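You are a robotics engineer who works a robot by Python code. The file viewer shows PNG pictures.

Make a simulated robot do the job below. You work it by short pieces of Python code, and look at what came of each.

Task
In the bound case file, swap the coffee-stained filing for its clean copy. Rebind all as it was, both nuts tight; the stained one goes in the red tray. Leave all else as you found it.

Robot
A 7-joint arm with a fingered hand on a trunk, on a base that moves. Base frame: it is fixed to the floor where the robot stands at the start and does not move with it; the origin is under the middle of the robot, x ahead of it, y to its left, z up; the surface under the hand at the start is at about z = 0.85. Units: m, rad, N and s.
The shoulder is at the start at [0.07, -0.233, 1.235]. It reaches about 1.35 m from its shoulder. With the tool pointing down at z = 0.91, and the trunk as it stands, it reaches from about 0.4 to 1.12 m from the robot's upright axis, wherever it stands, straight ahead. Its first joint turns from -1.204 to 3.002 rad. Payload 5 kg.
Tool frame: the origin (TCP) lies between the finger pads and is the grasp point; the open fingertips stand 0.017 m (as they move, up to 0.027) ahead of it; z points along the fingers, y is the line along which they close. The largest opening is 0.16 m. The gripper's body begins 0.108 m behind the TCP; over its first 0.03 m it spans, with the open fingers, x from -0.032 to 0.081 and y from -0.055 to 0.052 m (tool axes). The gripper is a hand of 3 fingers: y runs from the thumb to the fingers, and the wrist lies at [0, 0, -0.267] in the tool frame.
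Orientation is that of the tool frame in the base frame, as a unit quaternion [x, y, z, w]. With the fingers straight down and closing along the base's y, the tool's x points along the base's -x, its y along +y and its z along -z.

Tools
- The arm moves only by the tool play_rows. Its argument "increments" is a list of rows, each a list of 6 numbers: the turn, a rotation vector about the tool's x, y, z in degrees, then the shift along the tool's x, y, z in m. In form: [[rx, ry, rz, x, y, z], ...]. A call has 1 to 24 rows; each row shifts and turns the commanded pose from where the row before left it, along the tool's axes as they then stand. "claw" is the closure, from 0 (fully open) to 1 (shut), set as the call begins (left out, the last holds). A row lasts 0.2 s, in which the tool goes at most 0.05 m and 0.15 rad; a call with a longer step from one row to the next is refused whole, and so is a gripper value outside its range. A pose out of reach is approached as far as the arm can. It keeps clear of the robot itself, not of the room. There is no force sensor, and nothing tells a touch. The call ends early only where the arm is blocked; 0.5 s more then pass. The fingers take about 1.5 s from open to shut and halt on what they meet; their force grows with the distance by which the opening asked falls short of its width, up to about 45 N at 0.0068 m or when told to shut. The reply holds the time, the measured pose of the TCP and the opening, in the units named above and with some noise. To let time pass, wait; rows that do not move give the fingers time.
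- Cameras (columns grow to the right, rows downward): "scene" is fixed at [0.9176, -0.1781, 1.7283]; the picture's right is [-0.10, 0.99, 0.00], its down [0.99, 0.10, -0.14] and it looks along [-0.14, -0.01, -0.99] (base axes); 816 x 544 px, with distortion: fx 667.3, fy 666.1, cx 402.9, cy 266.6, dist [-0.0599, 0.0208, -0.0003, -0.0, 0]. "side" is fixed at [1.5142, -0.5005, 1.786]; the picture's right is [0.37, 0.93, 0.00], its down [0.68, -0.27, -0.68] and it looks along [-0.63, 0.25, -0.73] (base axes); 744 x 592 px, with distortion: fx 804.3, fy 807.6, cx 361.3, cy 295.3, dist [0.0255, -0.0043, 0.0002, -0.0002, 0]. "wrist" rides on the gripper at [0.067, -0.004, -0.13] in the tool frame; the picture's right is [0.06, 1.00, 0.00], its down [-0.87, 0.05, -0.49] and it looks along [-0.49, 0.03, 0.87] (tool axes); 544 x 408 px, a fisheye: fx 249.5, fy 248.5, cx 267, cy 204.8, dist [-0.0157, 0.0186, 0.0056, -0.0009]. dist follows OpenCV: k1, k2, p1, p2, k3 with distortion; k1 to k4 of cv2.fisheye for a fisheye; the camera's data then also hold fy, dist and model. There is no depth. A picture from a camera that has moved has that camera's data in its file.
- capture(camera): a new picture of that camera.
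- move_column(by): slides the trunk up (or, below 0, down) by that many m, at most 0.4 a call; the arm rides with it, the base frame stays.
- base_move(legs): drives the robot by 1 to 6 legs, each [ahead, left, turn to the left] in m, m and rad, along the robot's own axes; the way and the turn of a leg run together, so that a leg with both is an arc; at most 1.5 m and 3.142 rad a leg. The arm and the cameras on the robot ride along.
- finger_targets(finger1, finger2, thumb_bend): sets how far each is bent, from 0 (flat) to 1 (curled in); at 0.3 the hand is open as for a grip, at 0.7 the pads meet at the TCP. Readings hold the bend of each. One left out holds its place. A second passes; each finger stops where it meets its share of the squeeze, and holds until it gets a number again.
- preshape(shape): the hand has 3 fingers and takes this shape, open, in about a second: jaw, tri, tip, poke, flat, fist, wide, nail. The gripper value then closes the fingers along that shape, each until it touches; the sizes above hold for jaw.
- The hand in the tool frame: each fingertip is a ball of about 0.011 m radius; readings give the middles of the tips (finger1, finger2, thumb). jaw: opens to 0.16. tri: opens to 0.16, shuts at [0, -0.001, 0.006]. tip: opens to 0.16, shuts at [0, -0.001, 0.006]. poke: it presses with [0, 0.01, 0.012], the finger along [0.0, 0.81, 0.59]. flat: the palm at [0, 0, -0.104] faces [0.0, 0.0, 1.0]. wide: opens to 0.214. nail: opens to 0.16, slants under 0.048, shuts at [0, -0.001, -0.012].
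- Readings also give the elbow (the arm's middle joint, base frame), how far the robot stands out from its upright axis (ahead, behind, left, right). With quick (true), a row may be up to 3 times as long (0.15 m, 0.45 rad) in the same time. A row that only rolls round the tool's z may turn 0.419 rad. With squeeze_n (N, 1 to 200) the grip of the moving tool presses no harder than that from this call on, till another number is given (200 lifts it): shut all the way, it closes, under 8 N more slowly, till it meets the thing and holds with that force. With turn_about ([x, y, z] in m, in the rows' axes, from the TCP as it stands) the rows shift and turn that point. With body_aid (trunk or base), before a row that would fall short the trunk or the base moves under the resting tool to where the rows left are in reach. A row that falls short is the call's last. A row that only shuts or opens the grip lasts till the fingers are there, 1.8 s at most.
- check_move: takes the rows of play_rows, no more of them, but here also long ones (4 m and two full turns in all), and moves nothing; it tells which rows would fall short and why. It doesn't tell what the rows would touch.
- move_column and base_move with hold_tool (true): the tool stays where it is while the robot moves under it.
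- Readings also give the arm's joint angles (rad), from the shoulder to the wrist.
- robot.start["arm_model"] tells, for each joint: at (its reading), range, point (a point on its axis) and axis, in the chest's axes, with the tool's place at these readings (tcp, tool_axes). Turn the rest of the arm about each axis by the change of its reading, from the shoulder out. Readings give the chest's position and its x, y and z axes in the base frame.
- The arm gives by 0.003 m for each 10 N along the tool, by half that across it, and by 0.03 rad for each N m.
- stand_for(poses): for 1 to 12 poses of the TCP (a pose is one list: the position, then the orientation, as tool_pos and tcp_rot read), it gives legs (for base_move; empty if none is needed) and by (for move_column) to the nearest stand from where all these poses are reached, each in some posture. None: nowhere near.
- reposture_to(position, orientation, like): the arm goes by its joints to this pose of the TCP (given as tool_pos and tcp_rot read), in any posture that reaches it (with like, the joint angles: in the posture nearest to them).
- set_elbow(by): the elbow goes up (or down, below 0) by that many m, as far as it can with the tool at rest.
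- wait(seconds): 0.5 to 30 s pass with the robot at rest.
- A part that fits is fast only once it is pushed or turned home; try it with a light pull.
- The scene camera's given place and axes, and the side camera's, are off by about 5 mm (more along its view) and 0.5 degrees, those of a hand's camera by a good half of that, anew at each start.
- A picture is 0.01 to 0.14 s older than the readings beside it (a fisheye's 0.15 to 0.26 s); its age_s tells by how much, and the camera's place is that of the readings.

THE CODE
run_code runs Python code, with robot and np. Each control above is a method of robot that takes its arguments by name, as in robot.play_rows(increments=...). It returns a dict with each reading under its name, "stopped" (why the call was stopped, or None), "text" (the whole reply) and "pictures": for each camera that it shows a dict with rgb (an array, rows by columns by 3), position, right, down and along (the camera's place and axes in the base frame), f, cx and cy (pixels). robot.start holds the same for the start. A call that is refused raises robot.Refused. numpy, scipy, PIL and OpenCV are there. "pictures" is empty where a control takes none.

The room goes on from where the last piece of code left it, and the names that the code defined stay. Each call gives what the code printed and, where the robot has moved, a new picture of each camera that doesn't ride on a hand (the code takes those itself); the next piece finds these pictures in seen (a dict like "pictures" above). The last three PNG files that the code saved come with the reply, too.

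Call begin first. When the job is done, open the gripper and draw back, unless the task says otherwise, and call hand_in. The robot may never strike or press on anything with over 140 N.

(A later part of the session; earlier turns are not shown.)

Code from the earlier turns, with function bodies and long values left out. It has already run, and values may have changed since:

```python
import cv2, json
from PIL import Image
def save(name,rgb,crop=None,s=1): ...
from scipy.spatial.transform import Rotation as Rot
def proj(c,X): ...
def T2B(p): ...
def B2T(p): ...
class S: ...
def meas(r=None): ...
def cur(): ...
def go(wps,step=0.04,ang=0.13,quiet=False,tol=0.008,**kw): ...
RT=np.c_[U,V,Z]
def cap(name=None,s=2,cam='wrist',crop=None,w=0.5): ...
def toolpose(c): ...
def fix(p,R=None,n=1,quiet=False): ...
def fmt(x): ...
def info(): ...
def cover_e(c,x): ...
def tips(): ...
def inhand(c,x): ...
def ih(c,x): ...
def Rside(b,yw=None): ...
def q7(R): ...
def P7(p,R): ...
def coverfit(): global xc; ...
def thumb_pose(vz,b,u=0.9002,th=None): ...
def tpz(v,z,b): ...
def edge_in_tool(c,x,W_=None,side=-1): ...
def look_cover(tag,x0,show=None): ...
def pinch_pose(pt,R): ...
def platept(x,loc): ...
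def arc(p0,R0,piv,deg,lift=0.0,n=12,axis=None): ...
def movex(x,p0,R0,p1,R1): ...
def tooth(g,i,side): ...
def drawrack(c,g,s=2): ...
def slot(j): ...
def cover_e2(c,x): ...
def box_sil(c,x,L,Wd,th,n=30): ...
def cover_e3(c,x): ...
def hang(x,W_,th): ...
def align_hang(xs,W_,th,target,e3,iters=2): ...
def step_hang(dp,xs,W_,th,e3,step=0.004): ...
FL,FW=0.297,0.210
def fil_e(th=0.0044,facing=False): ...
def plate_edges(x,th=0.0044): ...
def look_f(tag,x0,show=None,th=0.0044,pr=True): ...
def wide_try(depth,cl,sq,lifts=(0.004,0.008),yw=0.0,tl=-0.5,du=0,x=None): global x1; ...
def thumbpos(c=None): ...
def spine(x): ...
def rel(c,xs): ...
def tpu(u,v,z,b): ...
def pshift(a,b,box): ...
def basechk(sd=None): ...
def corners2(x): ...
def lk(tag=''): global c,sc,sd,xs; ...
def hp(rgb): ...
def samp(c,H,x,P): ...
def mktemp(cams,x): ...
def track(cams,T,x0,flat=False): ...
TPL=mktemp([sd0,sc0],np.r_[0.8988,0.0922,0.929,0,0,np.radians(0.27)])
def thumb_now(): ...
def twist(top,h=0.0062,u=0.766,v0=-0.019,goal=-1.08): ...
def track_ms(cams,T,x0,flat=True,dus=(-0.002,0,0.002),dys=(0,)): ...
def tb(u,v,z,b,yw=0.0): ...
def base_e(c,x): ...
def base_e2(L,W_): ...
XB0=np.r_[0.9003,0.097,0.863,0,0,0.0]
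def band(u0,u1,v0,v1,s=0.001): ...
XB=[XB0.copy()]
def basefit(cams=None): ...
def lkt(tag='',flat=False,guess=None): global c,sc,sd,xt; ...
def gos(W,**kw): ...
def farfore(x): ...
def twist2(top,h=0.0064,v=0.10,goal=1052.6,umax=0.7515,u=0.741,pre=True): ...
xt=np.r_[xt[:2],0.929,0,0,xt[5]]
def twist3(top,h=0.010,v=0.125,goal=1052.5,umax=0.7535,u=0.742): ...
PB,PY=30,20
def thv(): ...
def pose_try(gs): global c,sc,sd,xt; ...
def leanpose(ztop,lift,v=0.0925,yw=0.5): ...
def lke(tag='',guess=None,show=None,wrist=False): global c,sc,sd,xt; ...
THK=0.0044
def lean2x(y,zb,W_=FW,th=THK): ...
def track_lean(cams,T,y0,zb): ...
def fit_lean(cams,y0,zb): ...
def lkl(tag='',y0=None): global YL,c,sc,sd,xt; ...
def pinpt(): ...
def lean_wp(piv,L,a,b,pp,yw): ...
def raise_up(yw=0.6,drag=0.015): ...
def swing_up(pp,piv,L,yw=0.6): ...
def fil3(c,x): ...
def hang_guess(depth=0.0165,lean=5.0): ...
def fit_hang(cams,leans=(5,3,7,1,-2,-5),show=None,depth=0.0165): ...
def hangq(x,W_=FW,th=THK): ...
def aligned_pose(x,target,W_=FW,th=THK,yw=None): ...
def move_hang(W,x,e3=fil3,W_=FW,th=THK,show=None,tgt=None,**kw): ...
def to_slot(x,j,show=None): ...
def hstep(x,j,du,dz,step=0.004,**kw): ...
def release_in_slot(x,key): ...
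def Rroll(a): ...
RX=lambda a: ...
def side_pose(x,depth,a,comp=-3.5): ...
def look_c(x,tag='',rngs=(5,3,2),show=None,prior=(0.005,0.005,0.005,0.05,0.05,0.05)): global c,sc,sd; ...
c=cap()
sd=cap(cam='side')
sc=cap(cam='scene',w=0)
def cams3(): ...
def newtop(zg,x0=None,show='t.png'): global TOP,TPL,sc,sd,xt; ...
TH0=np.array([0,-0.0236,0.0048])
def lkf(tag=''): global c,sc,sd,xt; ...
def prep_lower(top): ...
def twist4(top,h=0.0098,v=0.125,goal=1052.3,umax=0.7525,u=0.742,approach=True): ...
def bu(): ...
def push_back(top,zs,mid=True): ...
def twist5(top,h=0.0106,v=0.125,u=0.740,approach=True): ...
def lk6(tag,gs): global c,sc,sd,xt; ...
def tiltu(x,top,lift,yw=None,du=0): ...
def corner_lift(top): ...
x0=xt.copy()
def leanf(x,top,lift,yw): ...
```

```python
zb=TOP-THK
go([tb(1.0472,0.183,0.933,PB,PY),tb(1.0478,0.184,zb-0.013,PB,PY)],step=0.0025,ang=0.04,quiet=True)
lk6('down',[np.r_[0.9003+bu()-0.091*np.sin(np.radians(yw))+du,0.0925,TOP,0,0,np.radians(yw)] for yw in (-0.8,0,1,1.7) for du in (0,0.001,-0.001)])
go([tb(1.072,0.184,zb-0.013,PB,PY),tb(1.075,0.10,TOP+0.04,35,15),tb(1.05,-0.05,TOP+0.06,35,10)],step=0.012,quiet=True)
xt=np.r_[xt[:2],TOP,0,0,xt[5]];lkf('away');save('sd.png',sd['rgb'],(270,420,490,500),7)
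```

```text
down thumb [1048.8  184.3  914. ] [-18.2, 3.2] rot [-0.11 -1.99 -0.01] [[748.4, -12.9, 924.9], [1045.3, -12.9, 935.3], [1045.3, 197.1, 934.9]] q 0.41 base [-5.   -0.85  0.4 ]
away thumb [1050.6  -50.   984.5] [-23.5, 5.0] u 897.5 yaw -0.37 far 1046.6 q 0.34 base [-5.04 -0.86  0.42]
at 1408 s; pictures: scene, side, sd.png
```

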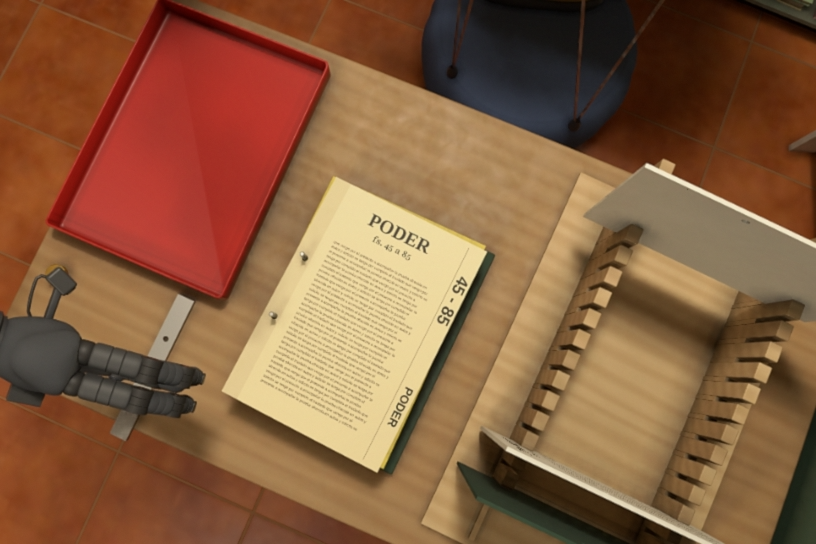

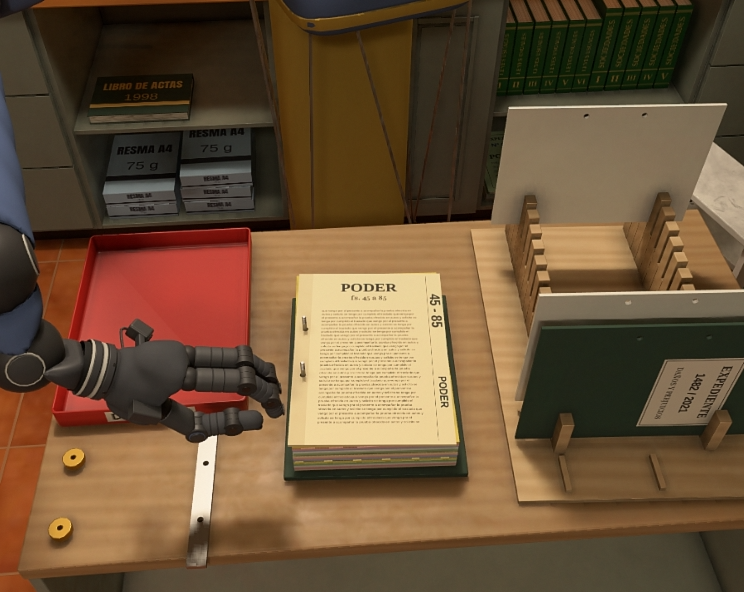

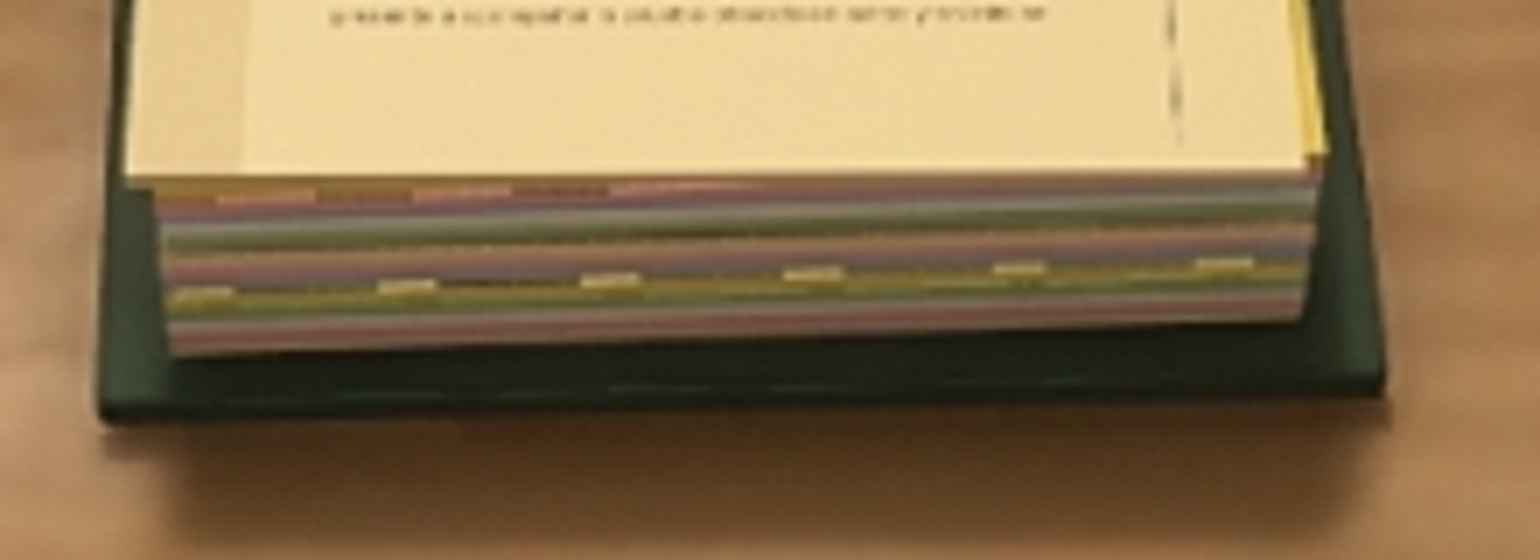

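```python
def tbr(u,v,z,b,yw,roll):
    R=Rot.from_rotvec([0,0,np.radians(yw)]).as_matrix()@RT@Rot.from_rotvec([0,np.radians(-roll),0]).as_matrix()@RT.T@Rside(b,0.0)
    return np.array([u,v,z])-B2T(R@TH0),R
LB,LY,LR=29,16,12
def twist6(top,h=0.0106,v=0.125):
    b=bu();goal=1052.3+b*1000;umax=0.7515+b;v=v+(XB[0]-XB0)[1]
    gos([tb(0.87,0.08,top+0.065,55,5),tb(0.72+b,v,top+0.045,70,0),tb(0.722+b,v,top+h,70,0)],step=0.03,quiet=True)
    dz=0
    for uu in (0.726,0.729,0.732):
        go([tb(uu+b,v,top+h+dz,70,0)],step=0.002,quiet=True);zv=thv()[2]/1000;zr=thumb_now()[2];e=0.5*zv+0.5*zr-(top+h);dz-=0.8*e
    print('z vision',round(zv-top,4),'reading',round(zr-top,4))
    u=platept(xt,[-FL/2,v-xt[1],0])[0]-0.0045
    while u<umax:
        go([tb(u,v,top+h+dz,70,0)],step=0.002,quiet=True);lkf(round(u,4));y=farfore(xt)
        if y>goal: break
        e=S.th[2]-(top+h-0.0004)
        if abs(e)>0.0008: dz-=0.5*e
        u+=np.clip((goal+0.5-y)*0.0005,0.0008,0.003)
    go([tb(0.730+b,v,top+h+0.001,70,0)],step=0.004,quiet=True);lkf('done')
    save('sd.png',sd['rgb'],(270,420,490,500),7)
def corner_in(top,off=0.0012):
    b=bu();zb=top-THK;z0=zb-0.014;vv=0.185+(XB[0]-XB0)[1];ue=farfore(xt)/1000;P=(LB,LY,LR)
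    gos([tb(0.73,0.125,top+0.05,70,0),tb(0.87,0.08,top+0.065,55,5),tb(1.04,0.10,top+0.05,35,15),tbr(1.076,0.17,top+0.02,*P),tbr(1.074,vv,z0,*P)],step=0.03,quiet=True)
    u=ue+0.012;du=0;dz=0
    for uu in (ue+0.011,ue+0.007,ue+0.0035,ue+off):
        go([tbr(uu+du,vv,z0+dz,*P)],step=0.002,quiet=True);tv=thv()/1000;tr=thumb_now();e=0.65*tv+0.35*tr-[uu,vv,z0]
        print('offset vision',round((tv[0]-ue)*1000,1),'reading',round((tr[0]-ue)*1000,1),'z',round((tv[2]-zb)*1000,1),round((tr[2]-zb)*1000,1))
        if uu>ue+off: du-=0.7*e[0];dz-=0.7*e[2]
    lkf('in');S.cin=(ue+off+du,vv,dz);return (tv[0]*1000-farfore(xt))
twist6(TOP);print('offset',corner_in(TOP))
```

```text
z vision 0.0121 reading 0.0112
0.7447 thumb [743.5 126.5 934.4] [-23.0, 5.2] u 898.1 yaw -0.71 far 1047.8 q 0.45 base [-5.01 -0.84  0.4 ]
done thumb [725.7 127.1 938.6] [-23.9, 3.9] u 898.1 yaw -0.71 far 1047.7 q 0.43 base [-5.02 -0.84  0.4 ]
offset vision 12.5 reading 11.5 z -13.0 -13.7
offset vision 6.5 reading 6.9 z -12.8 -14.0
offset vision 4.1 reading 3.3 z -13.2 -14.4
offset vision 1.3 reading 1.3 z -13.1 -14.2
in thumb [1049.   186.6  906. ] [-22.4, 4.6] u 896.1 yaw 0.14 far 1044.4 q 0.44 base [-5.03 -0.95  0.43]
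offset 4.614935800193052
at 1435 s; pictures: scene, side, sd.png
```

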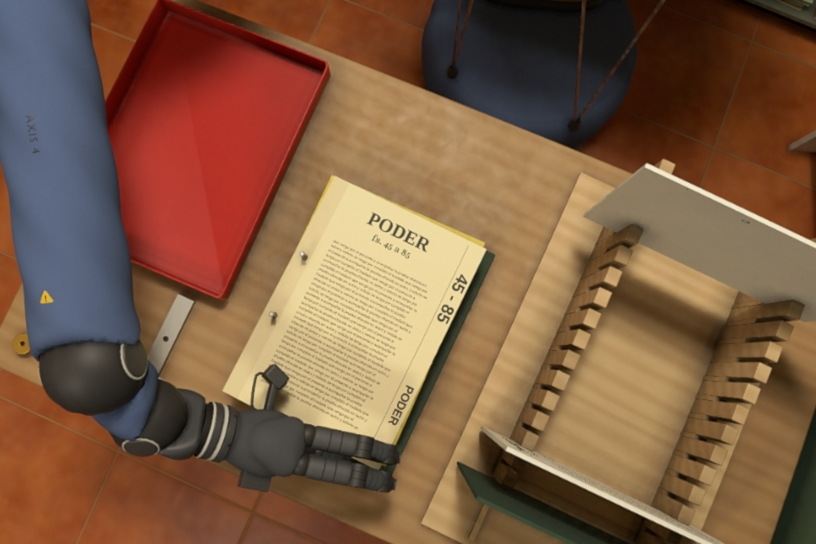

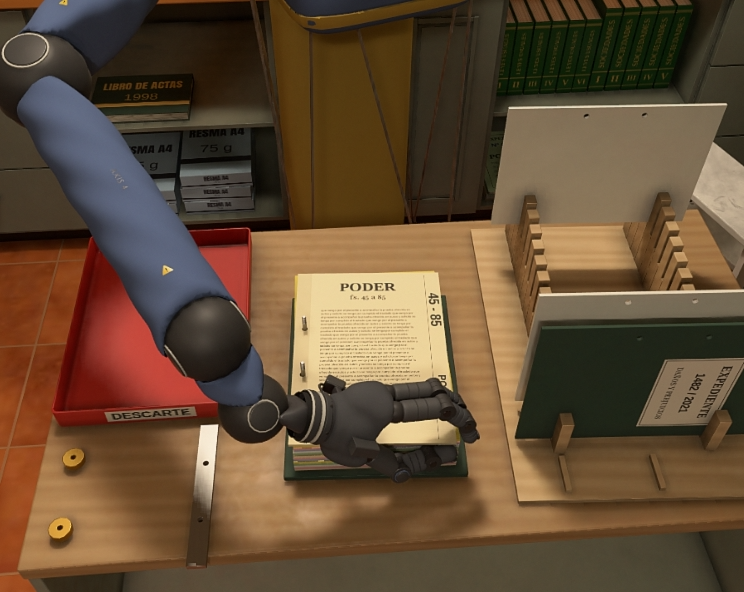

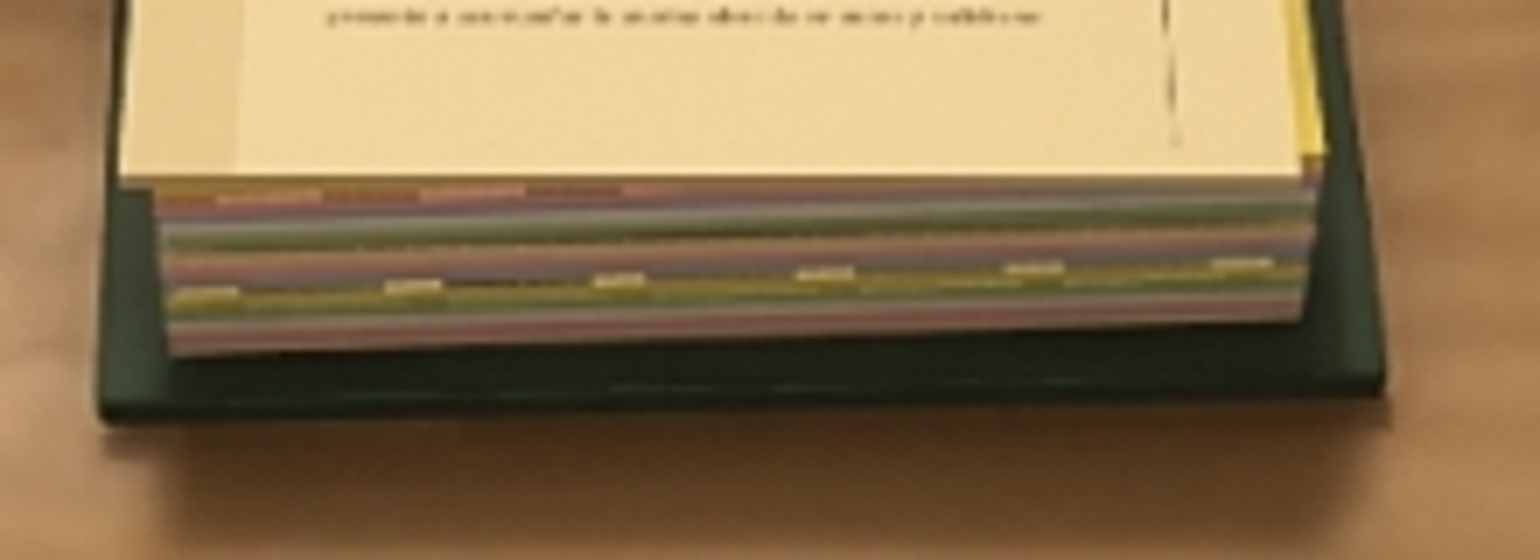

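```python
P=(LB,LY,LR)
go([tbr(1.072,S.cin[1],TOP-THK-0.014,*P),tb(1.075,0.10,TOP+0.04,35,15),tb(1.05,-0.05,TOP+0.06,35,10)],step=0.015,quiet=True);lkf('away')
def limit_pose(z,sign=1):
    d=XB[0]-XB0;yb=d[5];hm=np.r_[0.9003+d[0]+0.094*yb,0.0023+d[1]]
    yw=yb+np.radians(0.27+sign*1.42);h=hm+[-sign*0.001,0]
    return np.r_[h[0]-0.091*np.sin(yw),h[1]+0.091*np.cos(yw),z,0,0,yw]
def endview(sd,top,name='end.png',box=(400,425,480,485),s=16):
    im=np.array(Image.fromarray(sd['rgb']).crop(box).resize(((box[2]-box[0])*s,(box[3]-box[1])*s),Image.BICUBIC));im=np.clip(im*1.4,0,255).astype(np.uint8)
    for k in range(1,9):
        x=limit_pose(top-k*THK)
        for t in np.linspace(0.03,0.105,16):
            q=(proj(sd,T2B(platept(x,[FL/2,t,0])))-box[:2]+0.5)*s;cv2.circle(im,(int(q[0]),int(q[1])),2,(255,0,0),-1)
    Image.fromarray(im).save(name)
print(fmt(limit_pose(TOP)),farfore(limit_pose(TOP)),farfore(limit_pose(TOP,-1)));endview(sd,TOP);save('sd.png',sd['rgb'],(270,420,490,500),7)
```

```text
away thumb [1050.6  -48.6  985.7] [-22.4, 4.6] u 896.2 yaw 0.1 far 1044.5 q 0.34 base [-5.05 -0.89  0.44]
pos [891.6  92.3 924.7] rot [0.   0.   2.13] 1036.5688679969028 1047.729282945363
at 1439 s; pictures: scene, side, end.png, sd.png
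```

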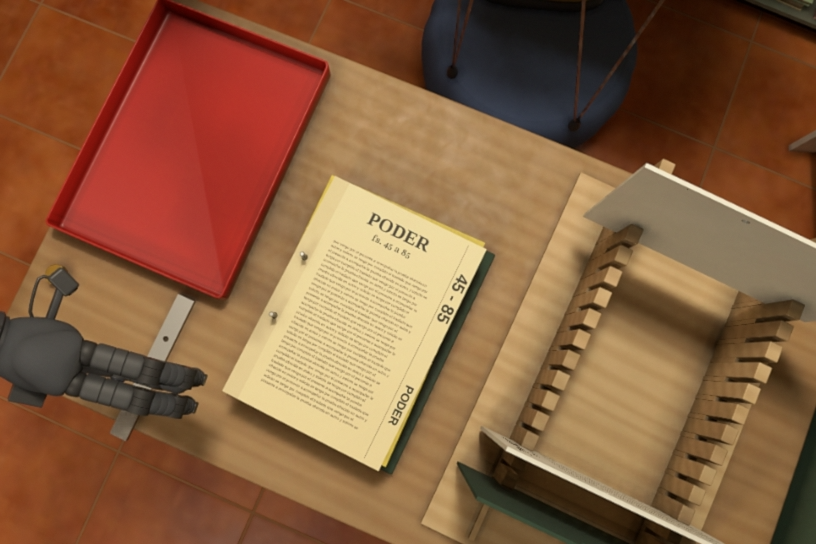

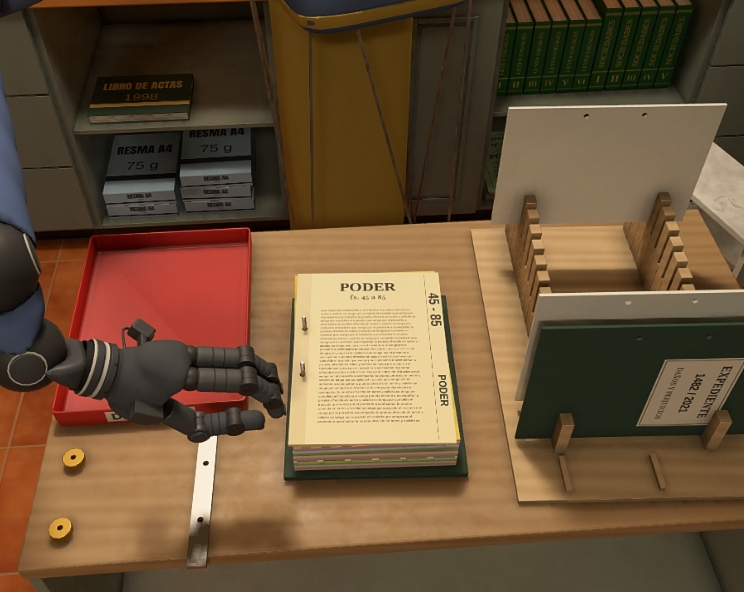

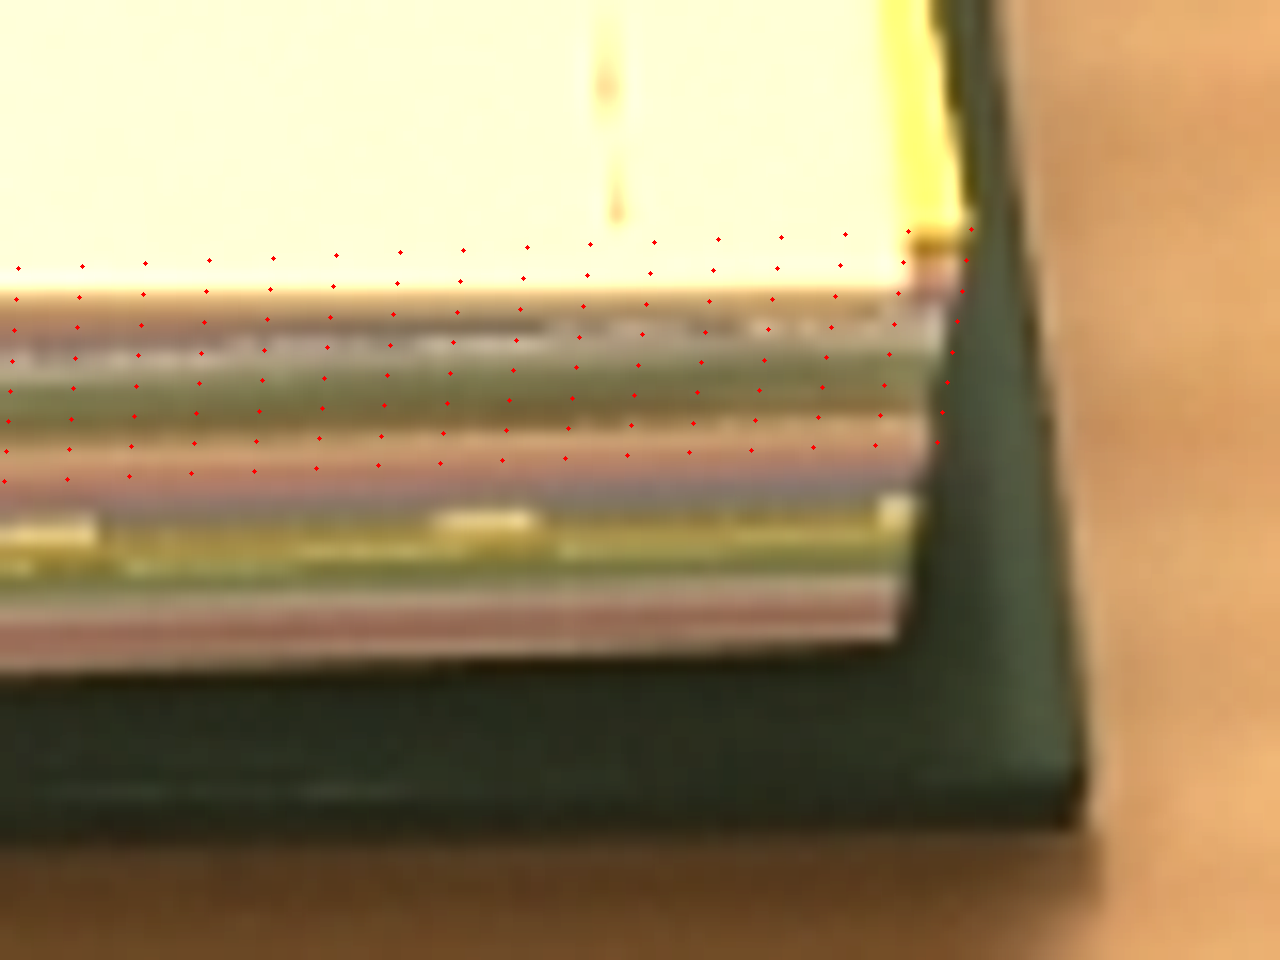

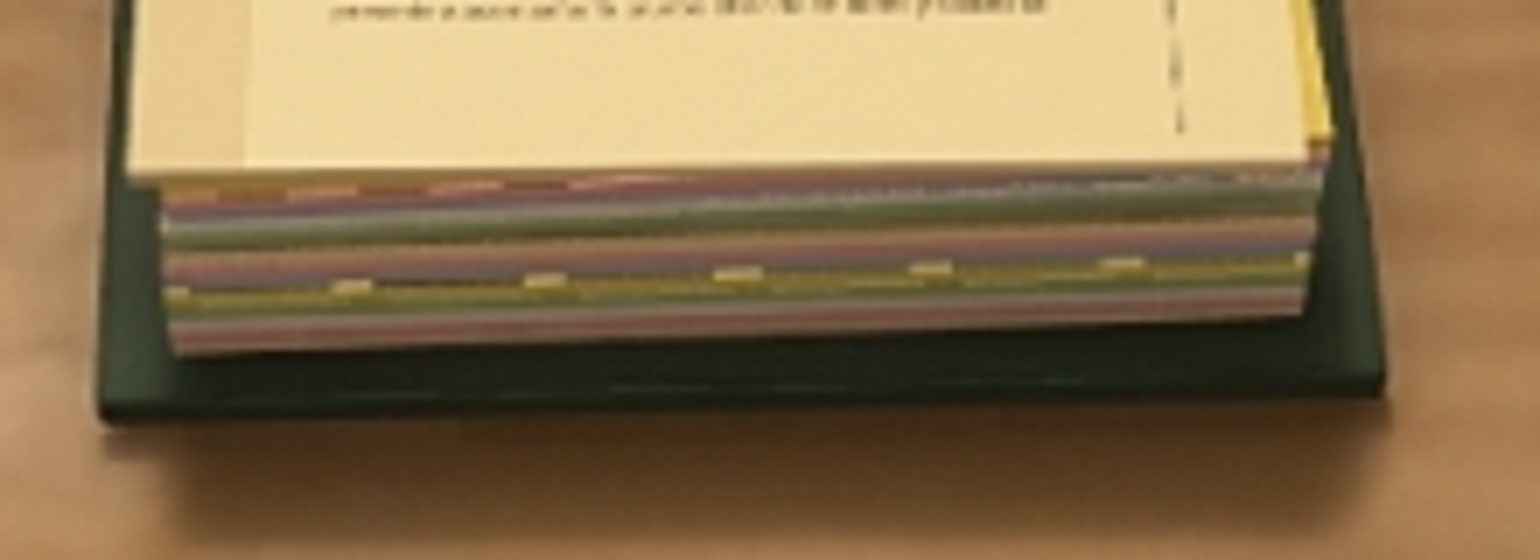

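```python
import inspect
print(LB,LY,LR,PB,PY,TOP,bu())
```

```text
29 16 12 30 20 0.9246926430739111 -0.00529441234638909
at 1439 s; pictures: none, as the robot has not moved
```

```python
sd=cap(cam='side',w=0);sc=cap(cam='scene',w=0)
Image.fromarray(sd['rgb']).resize((1488,1184),Image.BICUBIC).save('sd.png');Image.fromarray(sc['rgb']).resize((1632,1088),Image.BICUBIC).save('sc.png')
```

```text
at 1439 s; pictures: sd.png, sc.png
```

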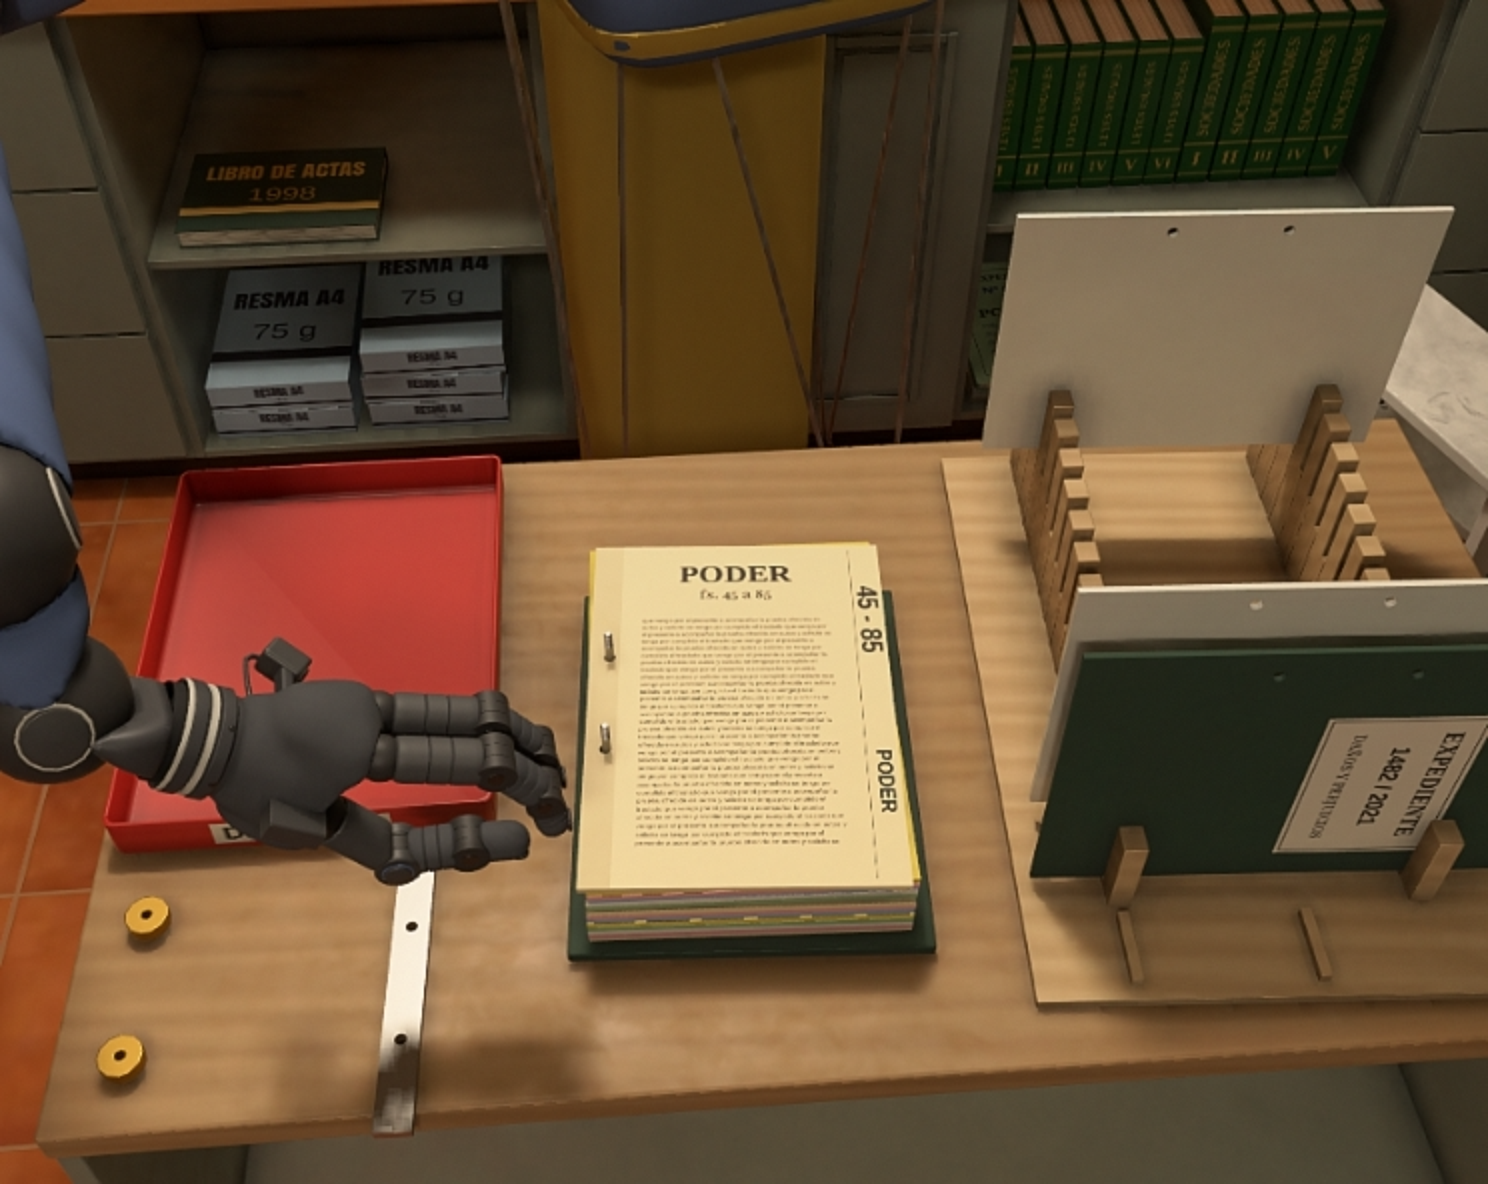

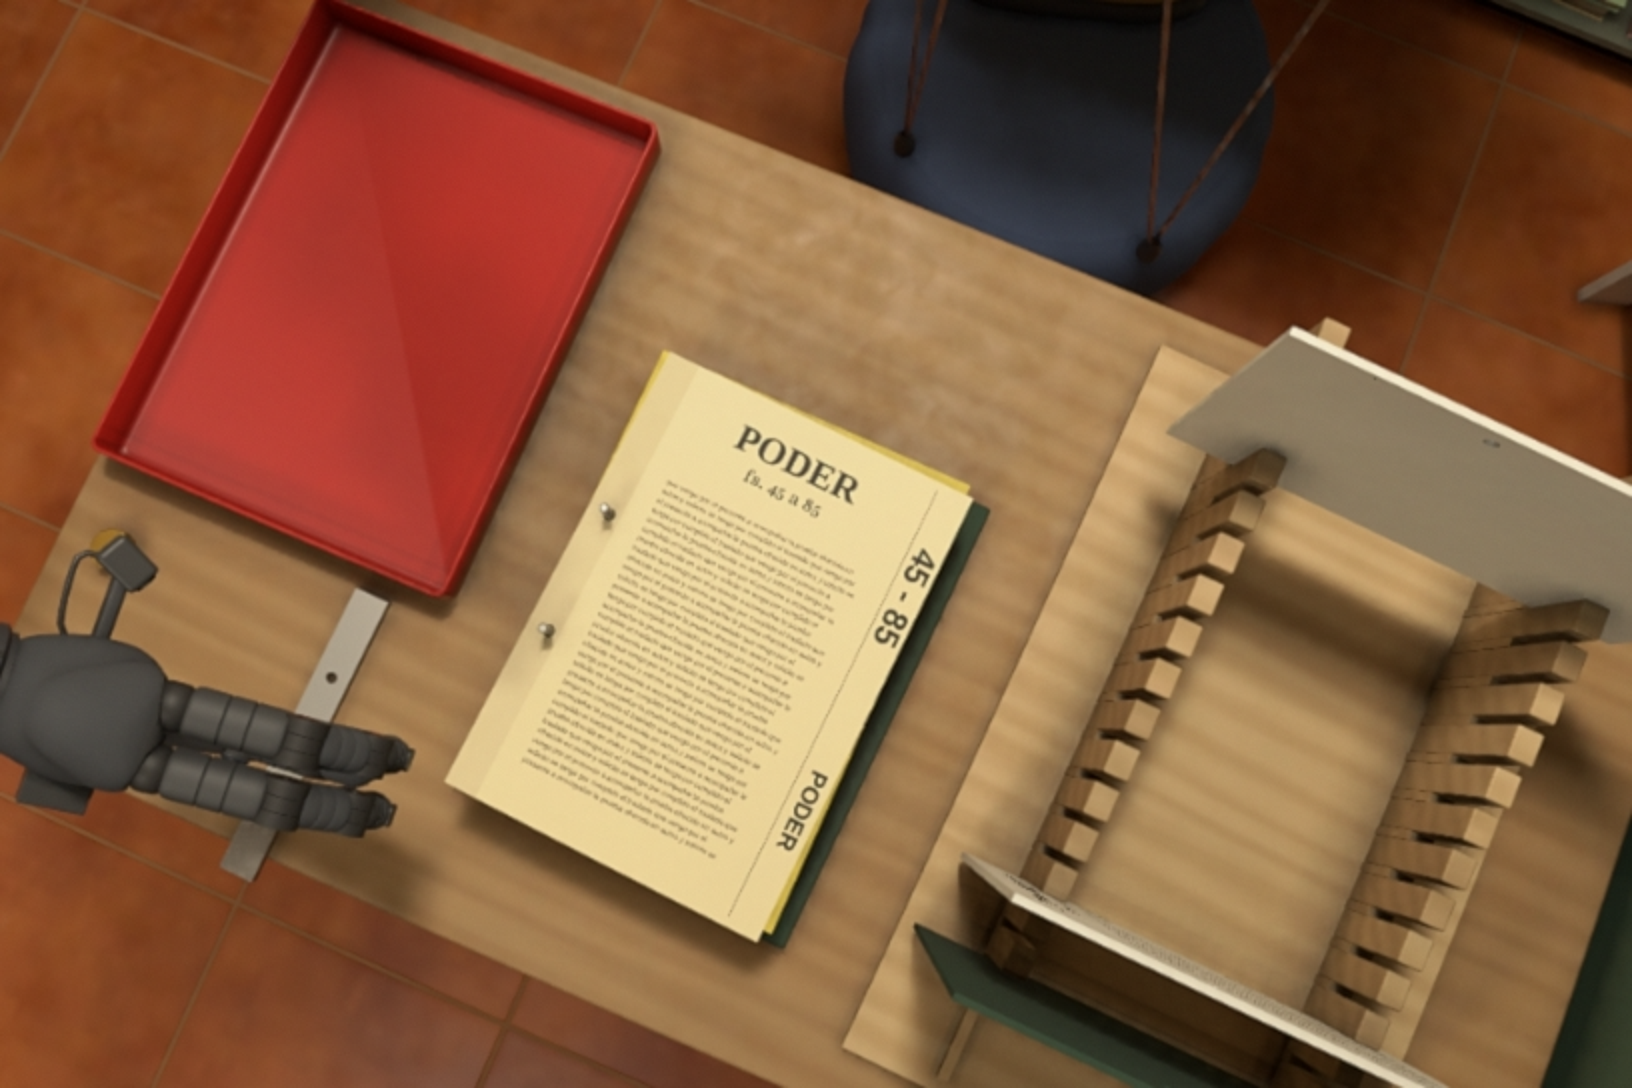

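```python
lkf('start');twist6(TOP)
endview(sd,TOP)
```

```text
start thumb [1050.7  -48.5  985.7] [-22.4, 4.6] u 896.2 yaw 0.1 far 1044.5 q 0.33 base [-5.05 -0.9   0.44]
z vision 0.0111 reading 0.0104
0.7431 thumb [743.2 125.6 934.7] [-23.5, 3.6] u 897.5 yaw -0.29 far 1046.4 q 0.45 base [-5.03 -0.85  0.41]
0.7439 thumb [744.6 125.  935.3] [-23.1, 4.8] u 898.2 yaw -0.71 far 1047.8 q 0.45 base [-5.01 -0.83  0.4 ]
done thumb [725.1 124.7 937.1] [-23.1, 4.8] u 898.1 yaw -0.7 far 1047.7 q 0.43 base [-5.03 -0.82  0.4 ]
at 1455 s; pictures: scene, side, sd.png, end.png
```

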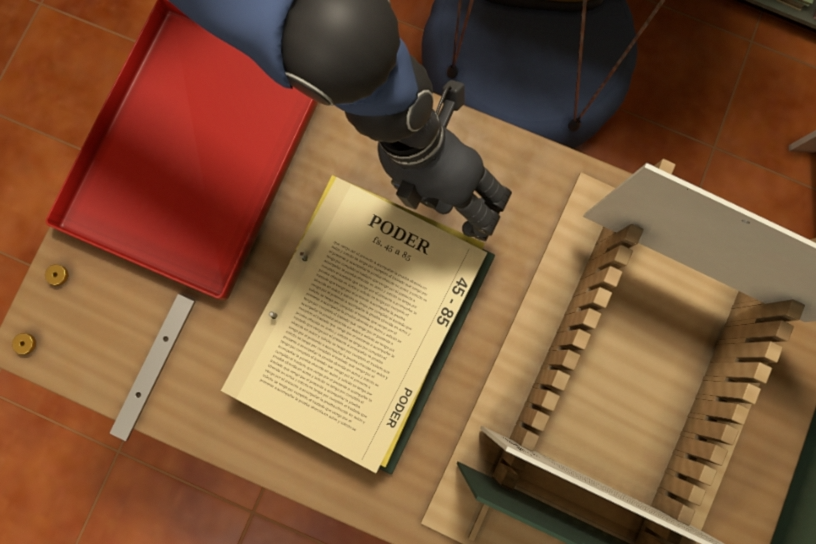

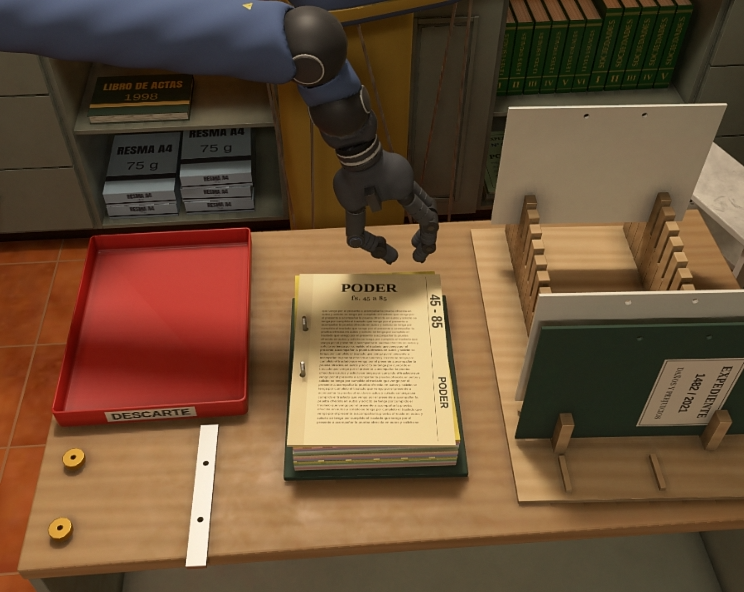

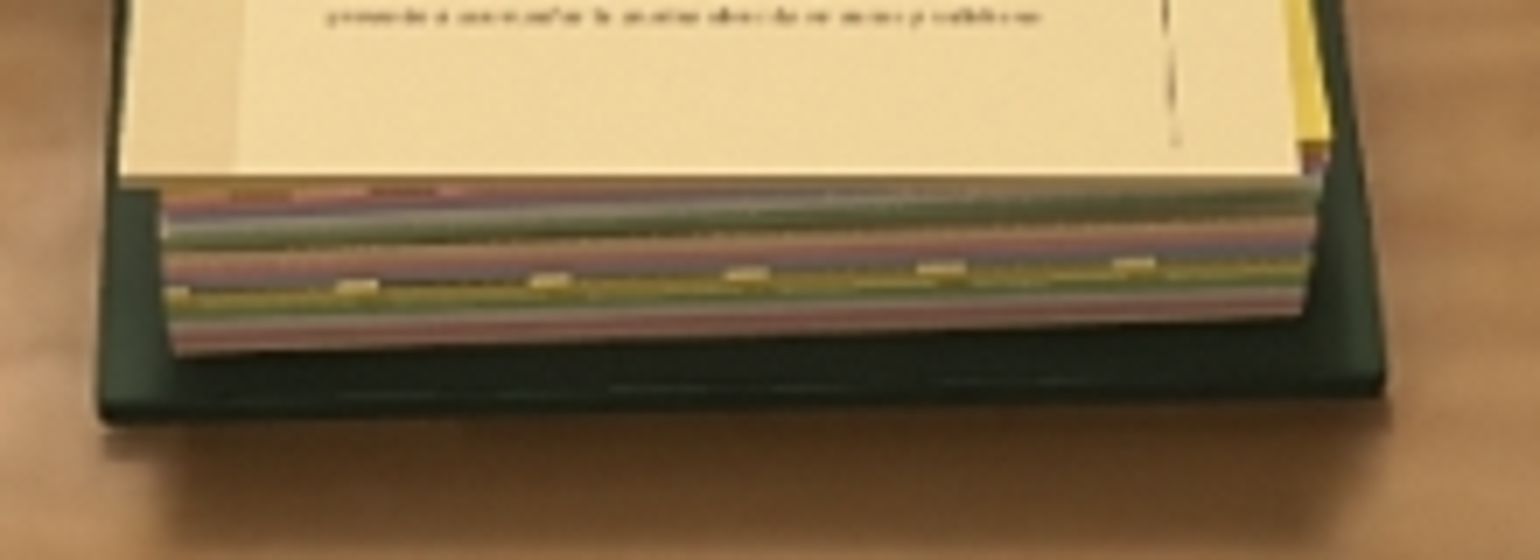

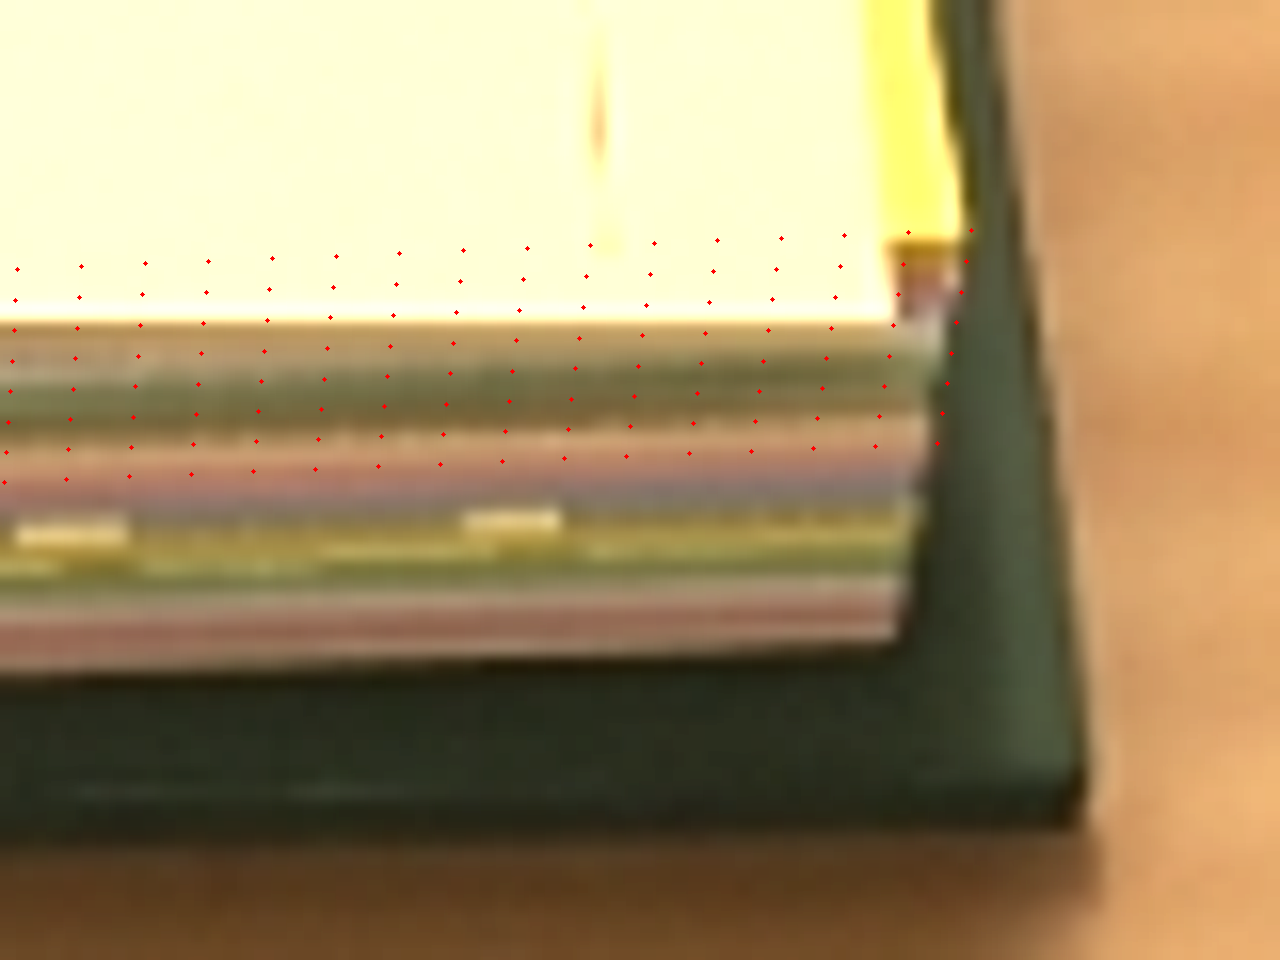

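```python
off=corner_in(TOP,off=0.0016);print(off,S.cin)
save('w.png',c['rgb'],None,2);save('sd.png',sd['rgb'],(380,380,540,500),8)
```

```text
offset vision 12.3 reading 11.8 z -12.1 -13.4
offset vision 7.3 reading 6.4 z -13.3 -14.6
offset vision 3.3 reading 3.2 z -12.9 -13.8
offset vision 2.4 reading 1.9 z -14.3 -15.3
in thumb [1049.5  185.8  904.9] [-23.1, 4.8] u 897.9 yaw -0.65 far 1047.4 q 0.45 base [-4.99 -0.91  0.39]
2.6571236373340525 (np.float64(1.048745802863273), np.float64(0.18417600415777416), np.float64(-0.0017216191921694325))
at 1467 s; pictures: scene, side, w.png, sd.png
```

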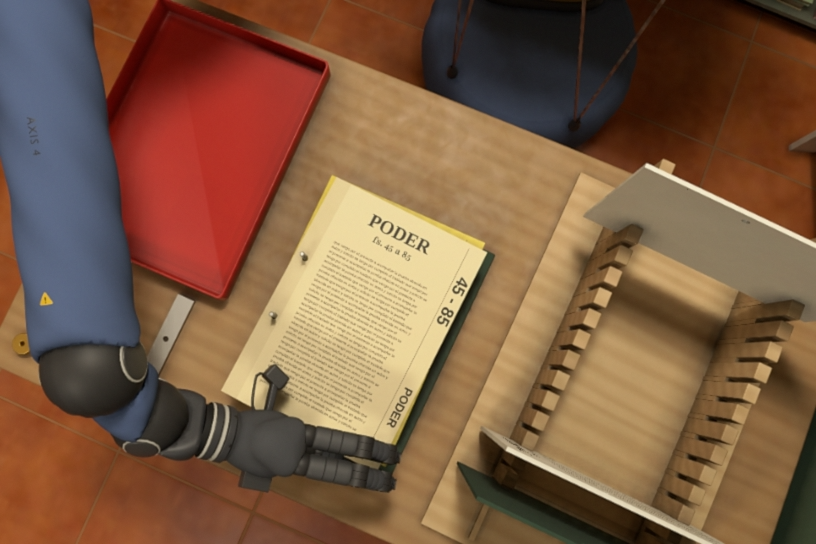

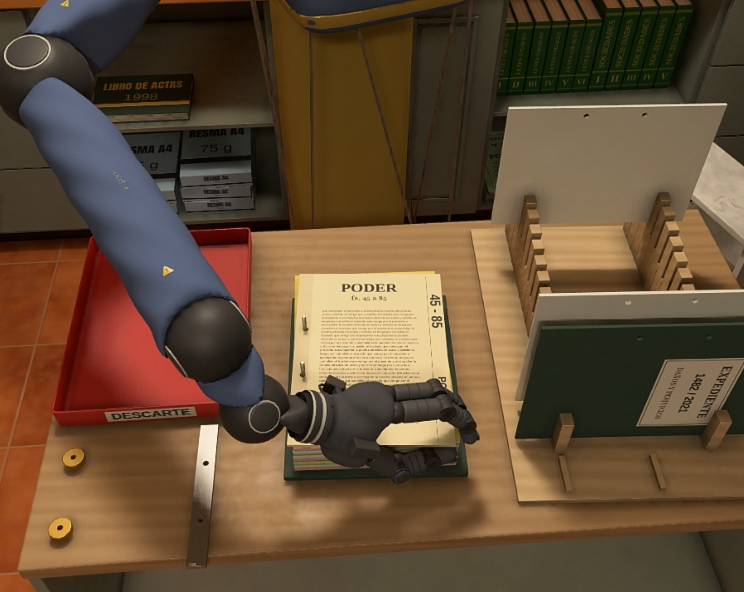

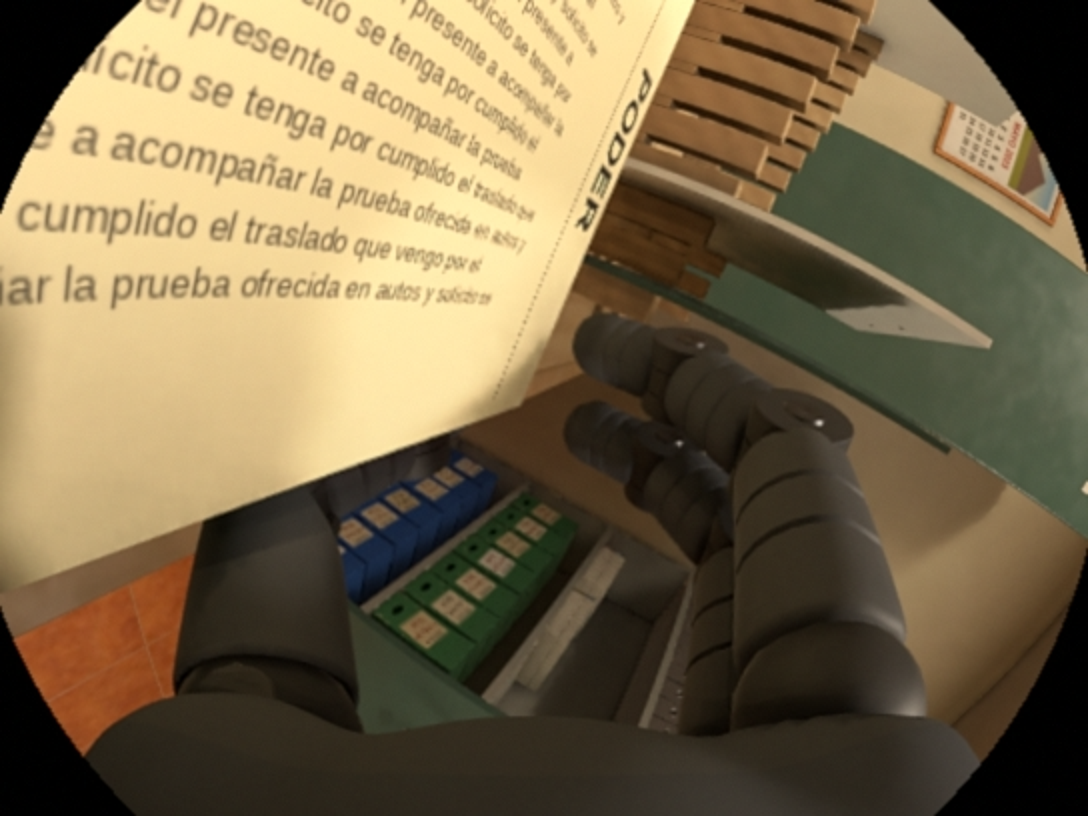

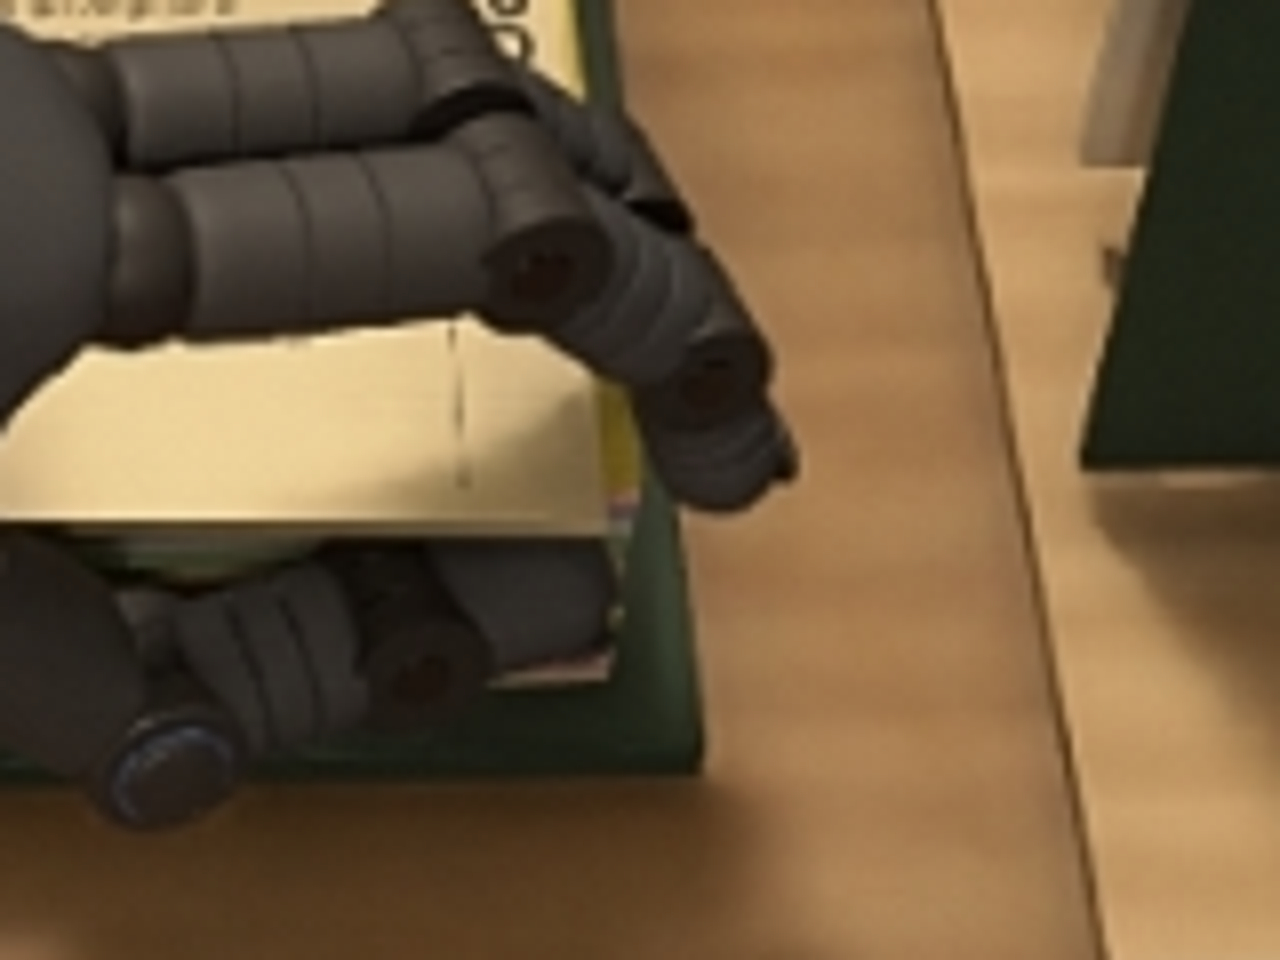

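```python
zb=TOP-THK;uc,vv,dz=S.cin;P=(LB,LY,LR);x00=xt.copy()
def gl(lift,yw): return [tiltu(x00,TOP,lift,yw),leanf(x00,TOP,lift,yw),tiltu(x00,TOP,lift*0.7,yw),tiltu(x00,TOP,lift*1.2,yw),x00]
go([tbr(uc,vv,zb-0.004+dz,*P)],step=0.003,quiet=True);lk6('up',gl(0.006,-0.6))
go([tbr(uc,vv,zb+0.003+dz,*P)],step=0.003,quiet=True);lk6('up',gl(0.013,-0.6))
save('w.png',c['rgb'],None,2);save('sd.png',sd['rgb'],(270,340,510,500),6)
```

```text
up thumb [1049.   185.9  915.1] [-23.9, 5.6] rot [ 0.15 -1.27 -0.6 ] [[747.8, -11.5, 924.3], [1044.7, -14.6, 930.9], [1046.9, 195.3, 931.5]] q 0.46 base [-5.05 -0.89  0.4 ]
up thumb [1049.4  186.9  922. ] [-23.0, 5.3] rot [ 0.02 -2.75 -0.43] [[747.5, -11.7, 924.5], [1044.1, -13.9, 938.8], [1045.7, 196.1, 938.9]] q 0.45 base [-5.02 -0.85  0.38]
at 1470 s; pictures: scene, side, w.png, sd.png
```

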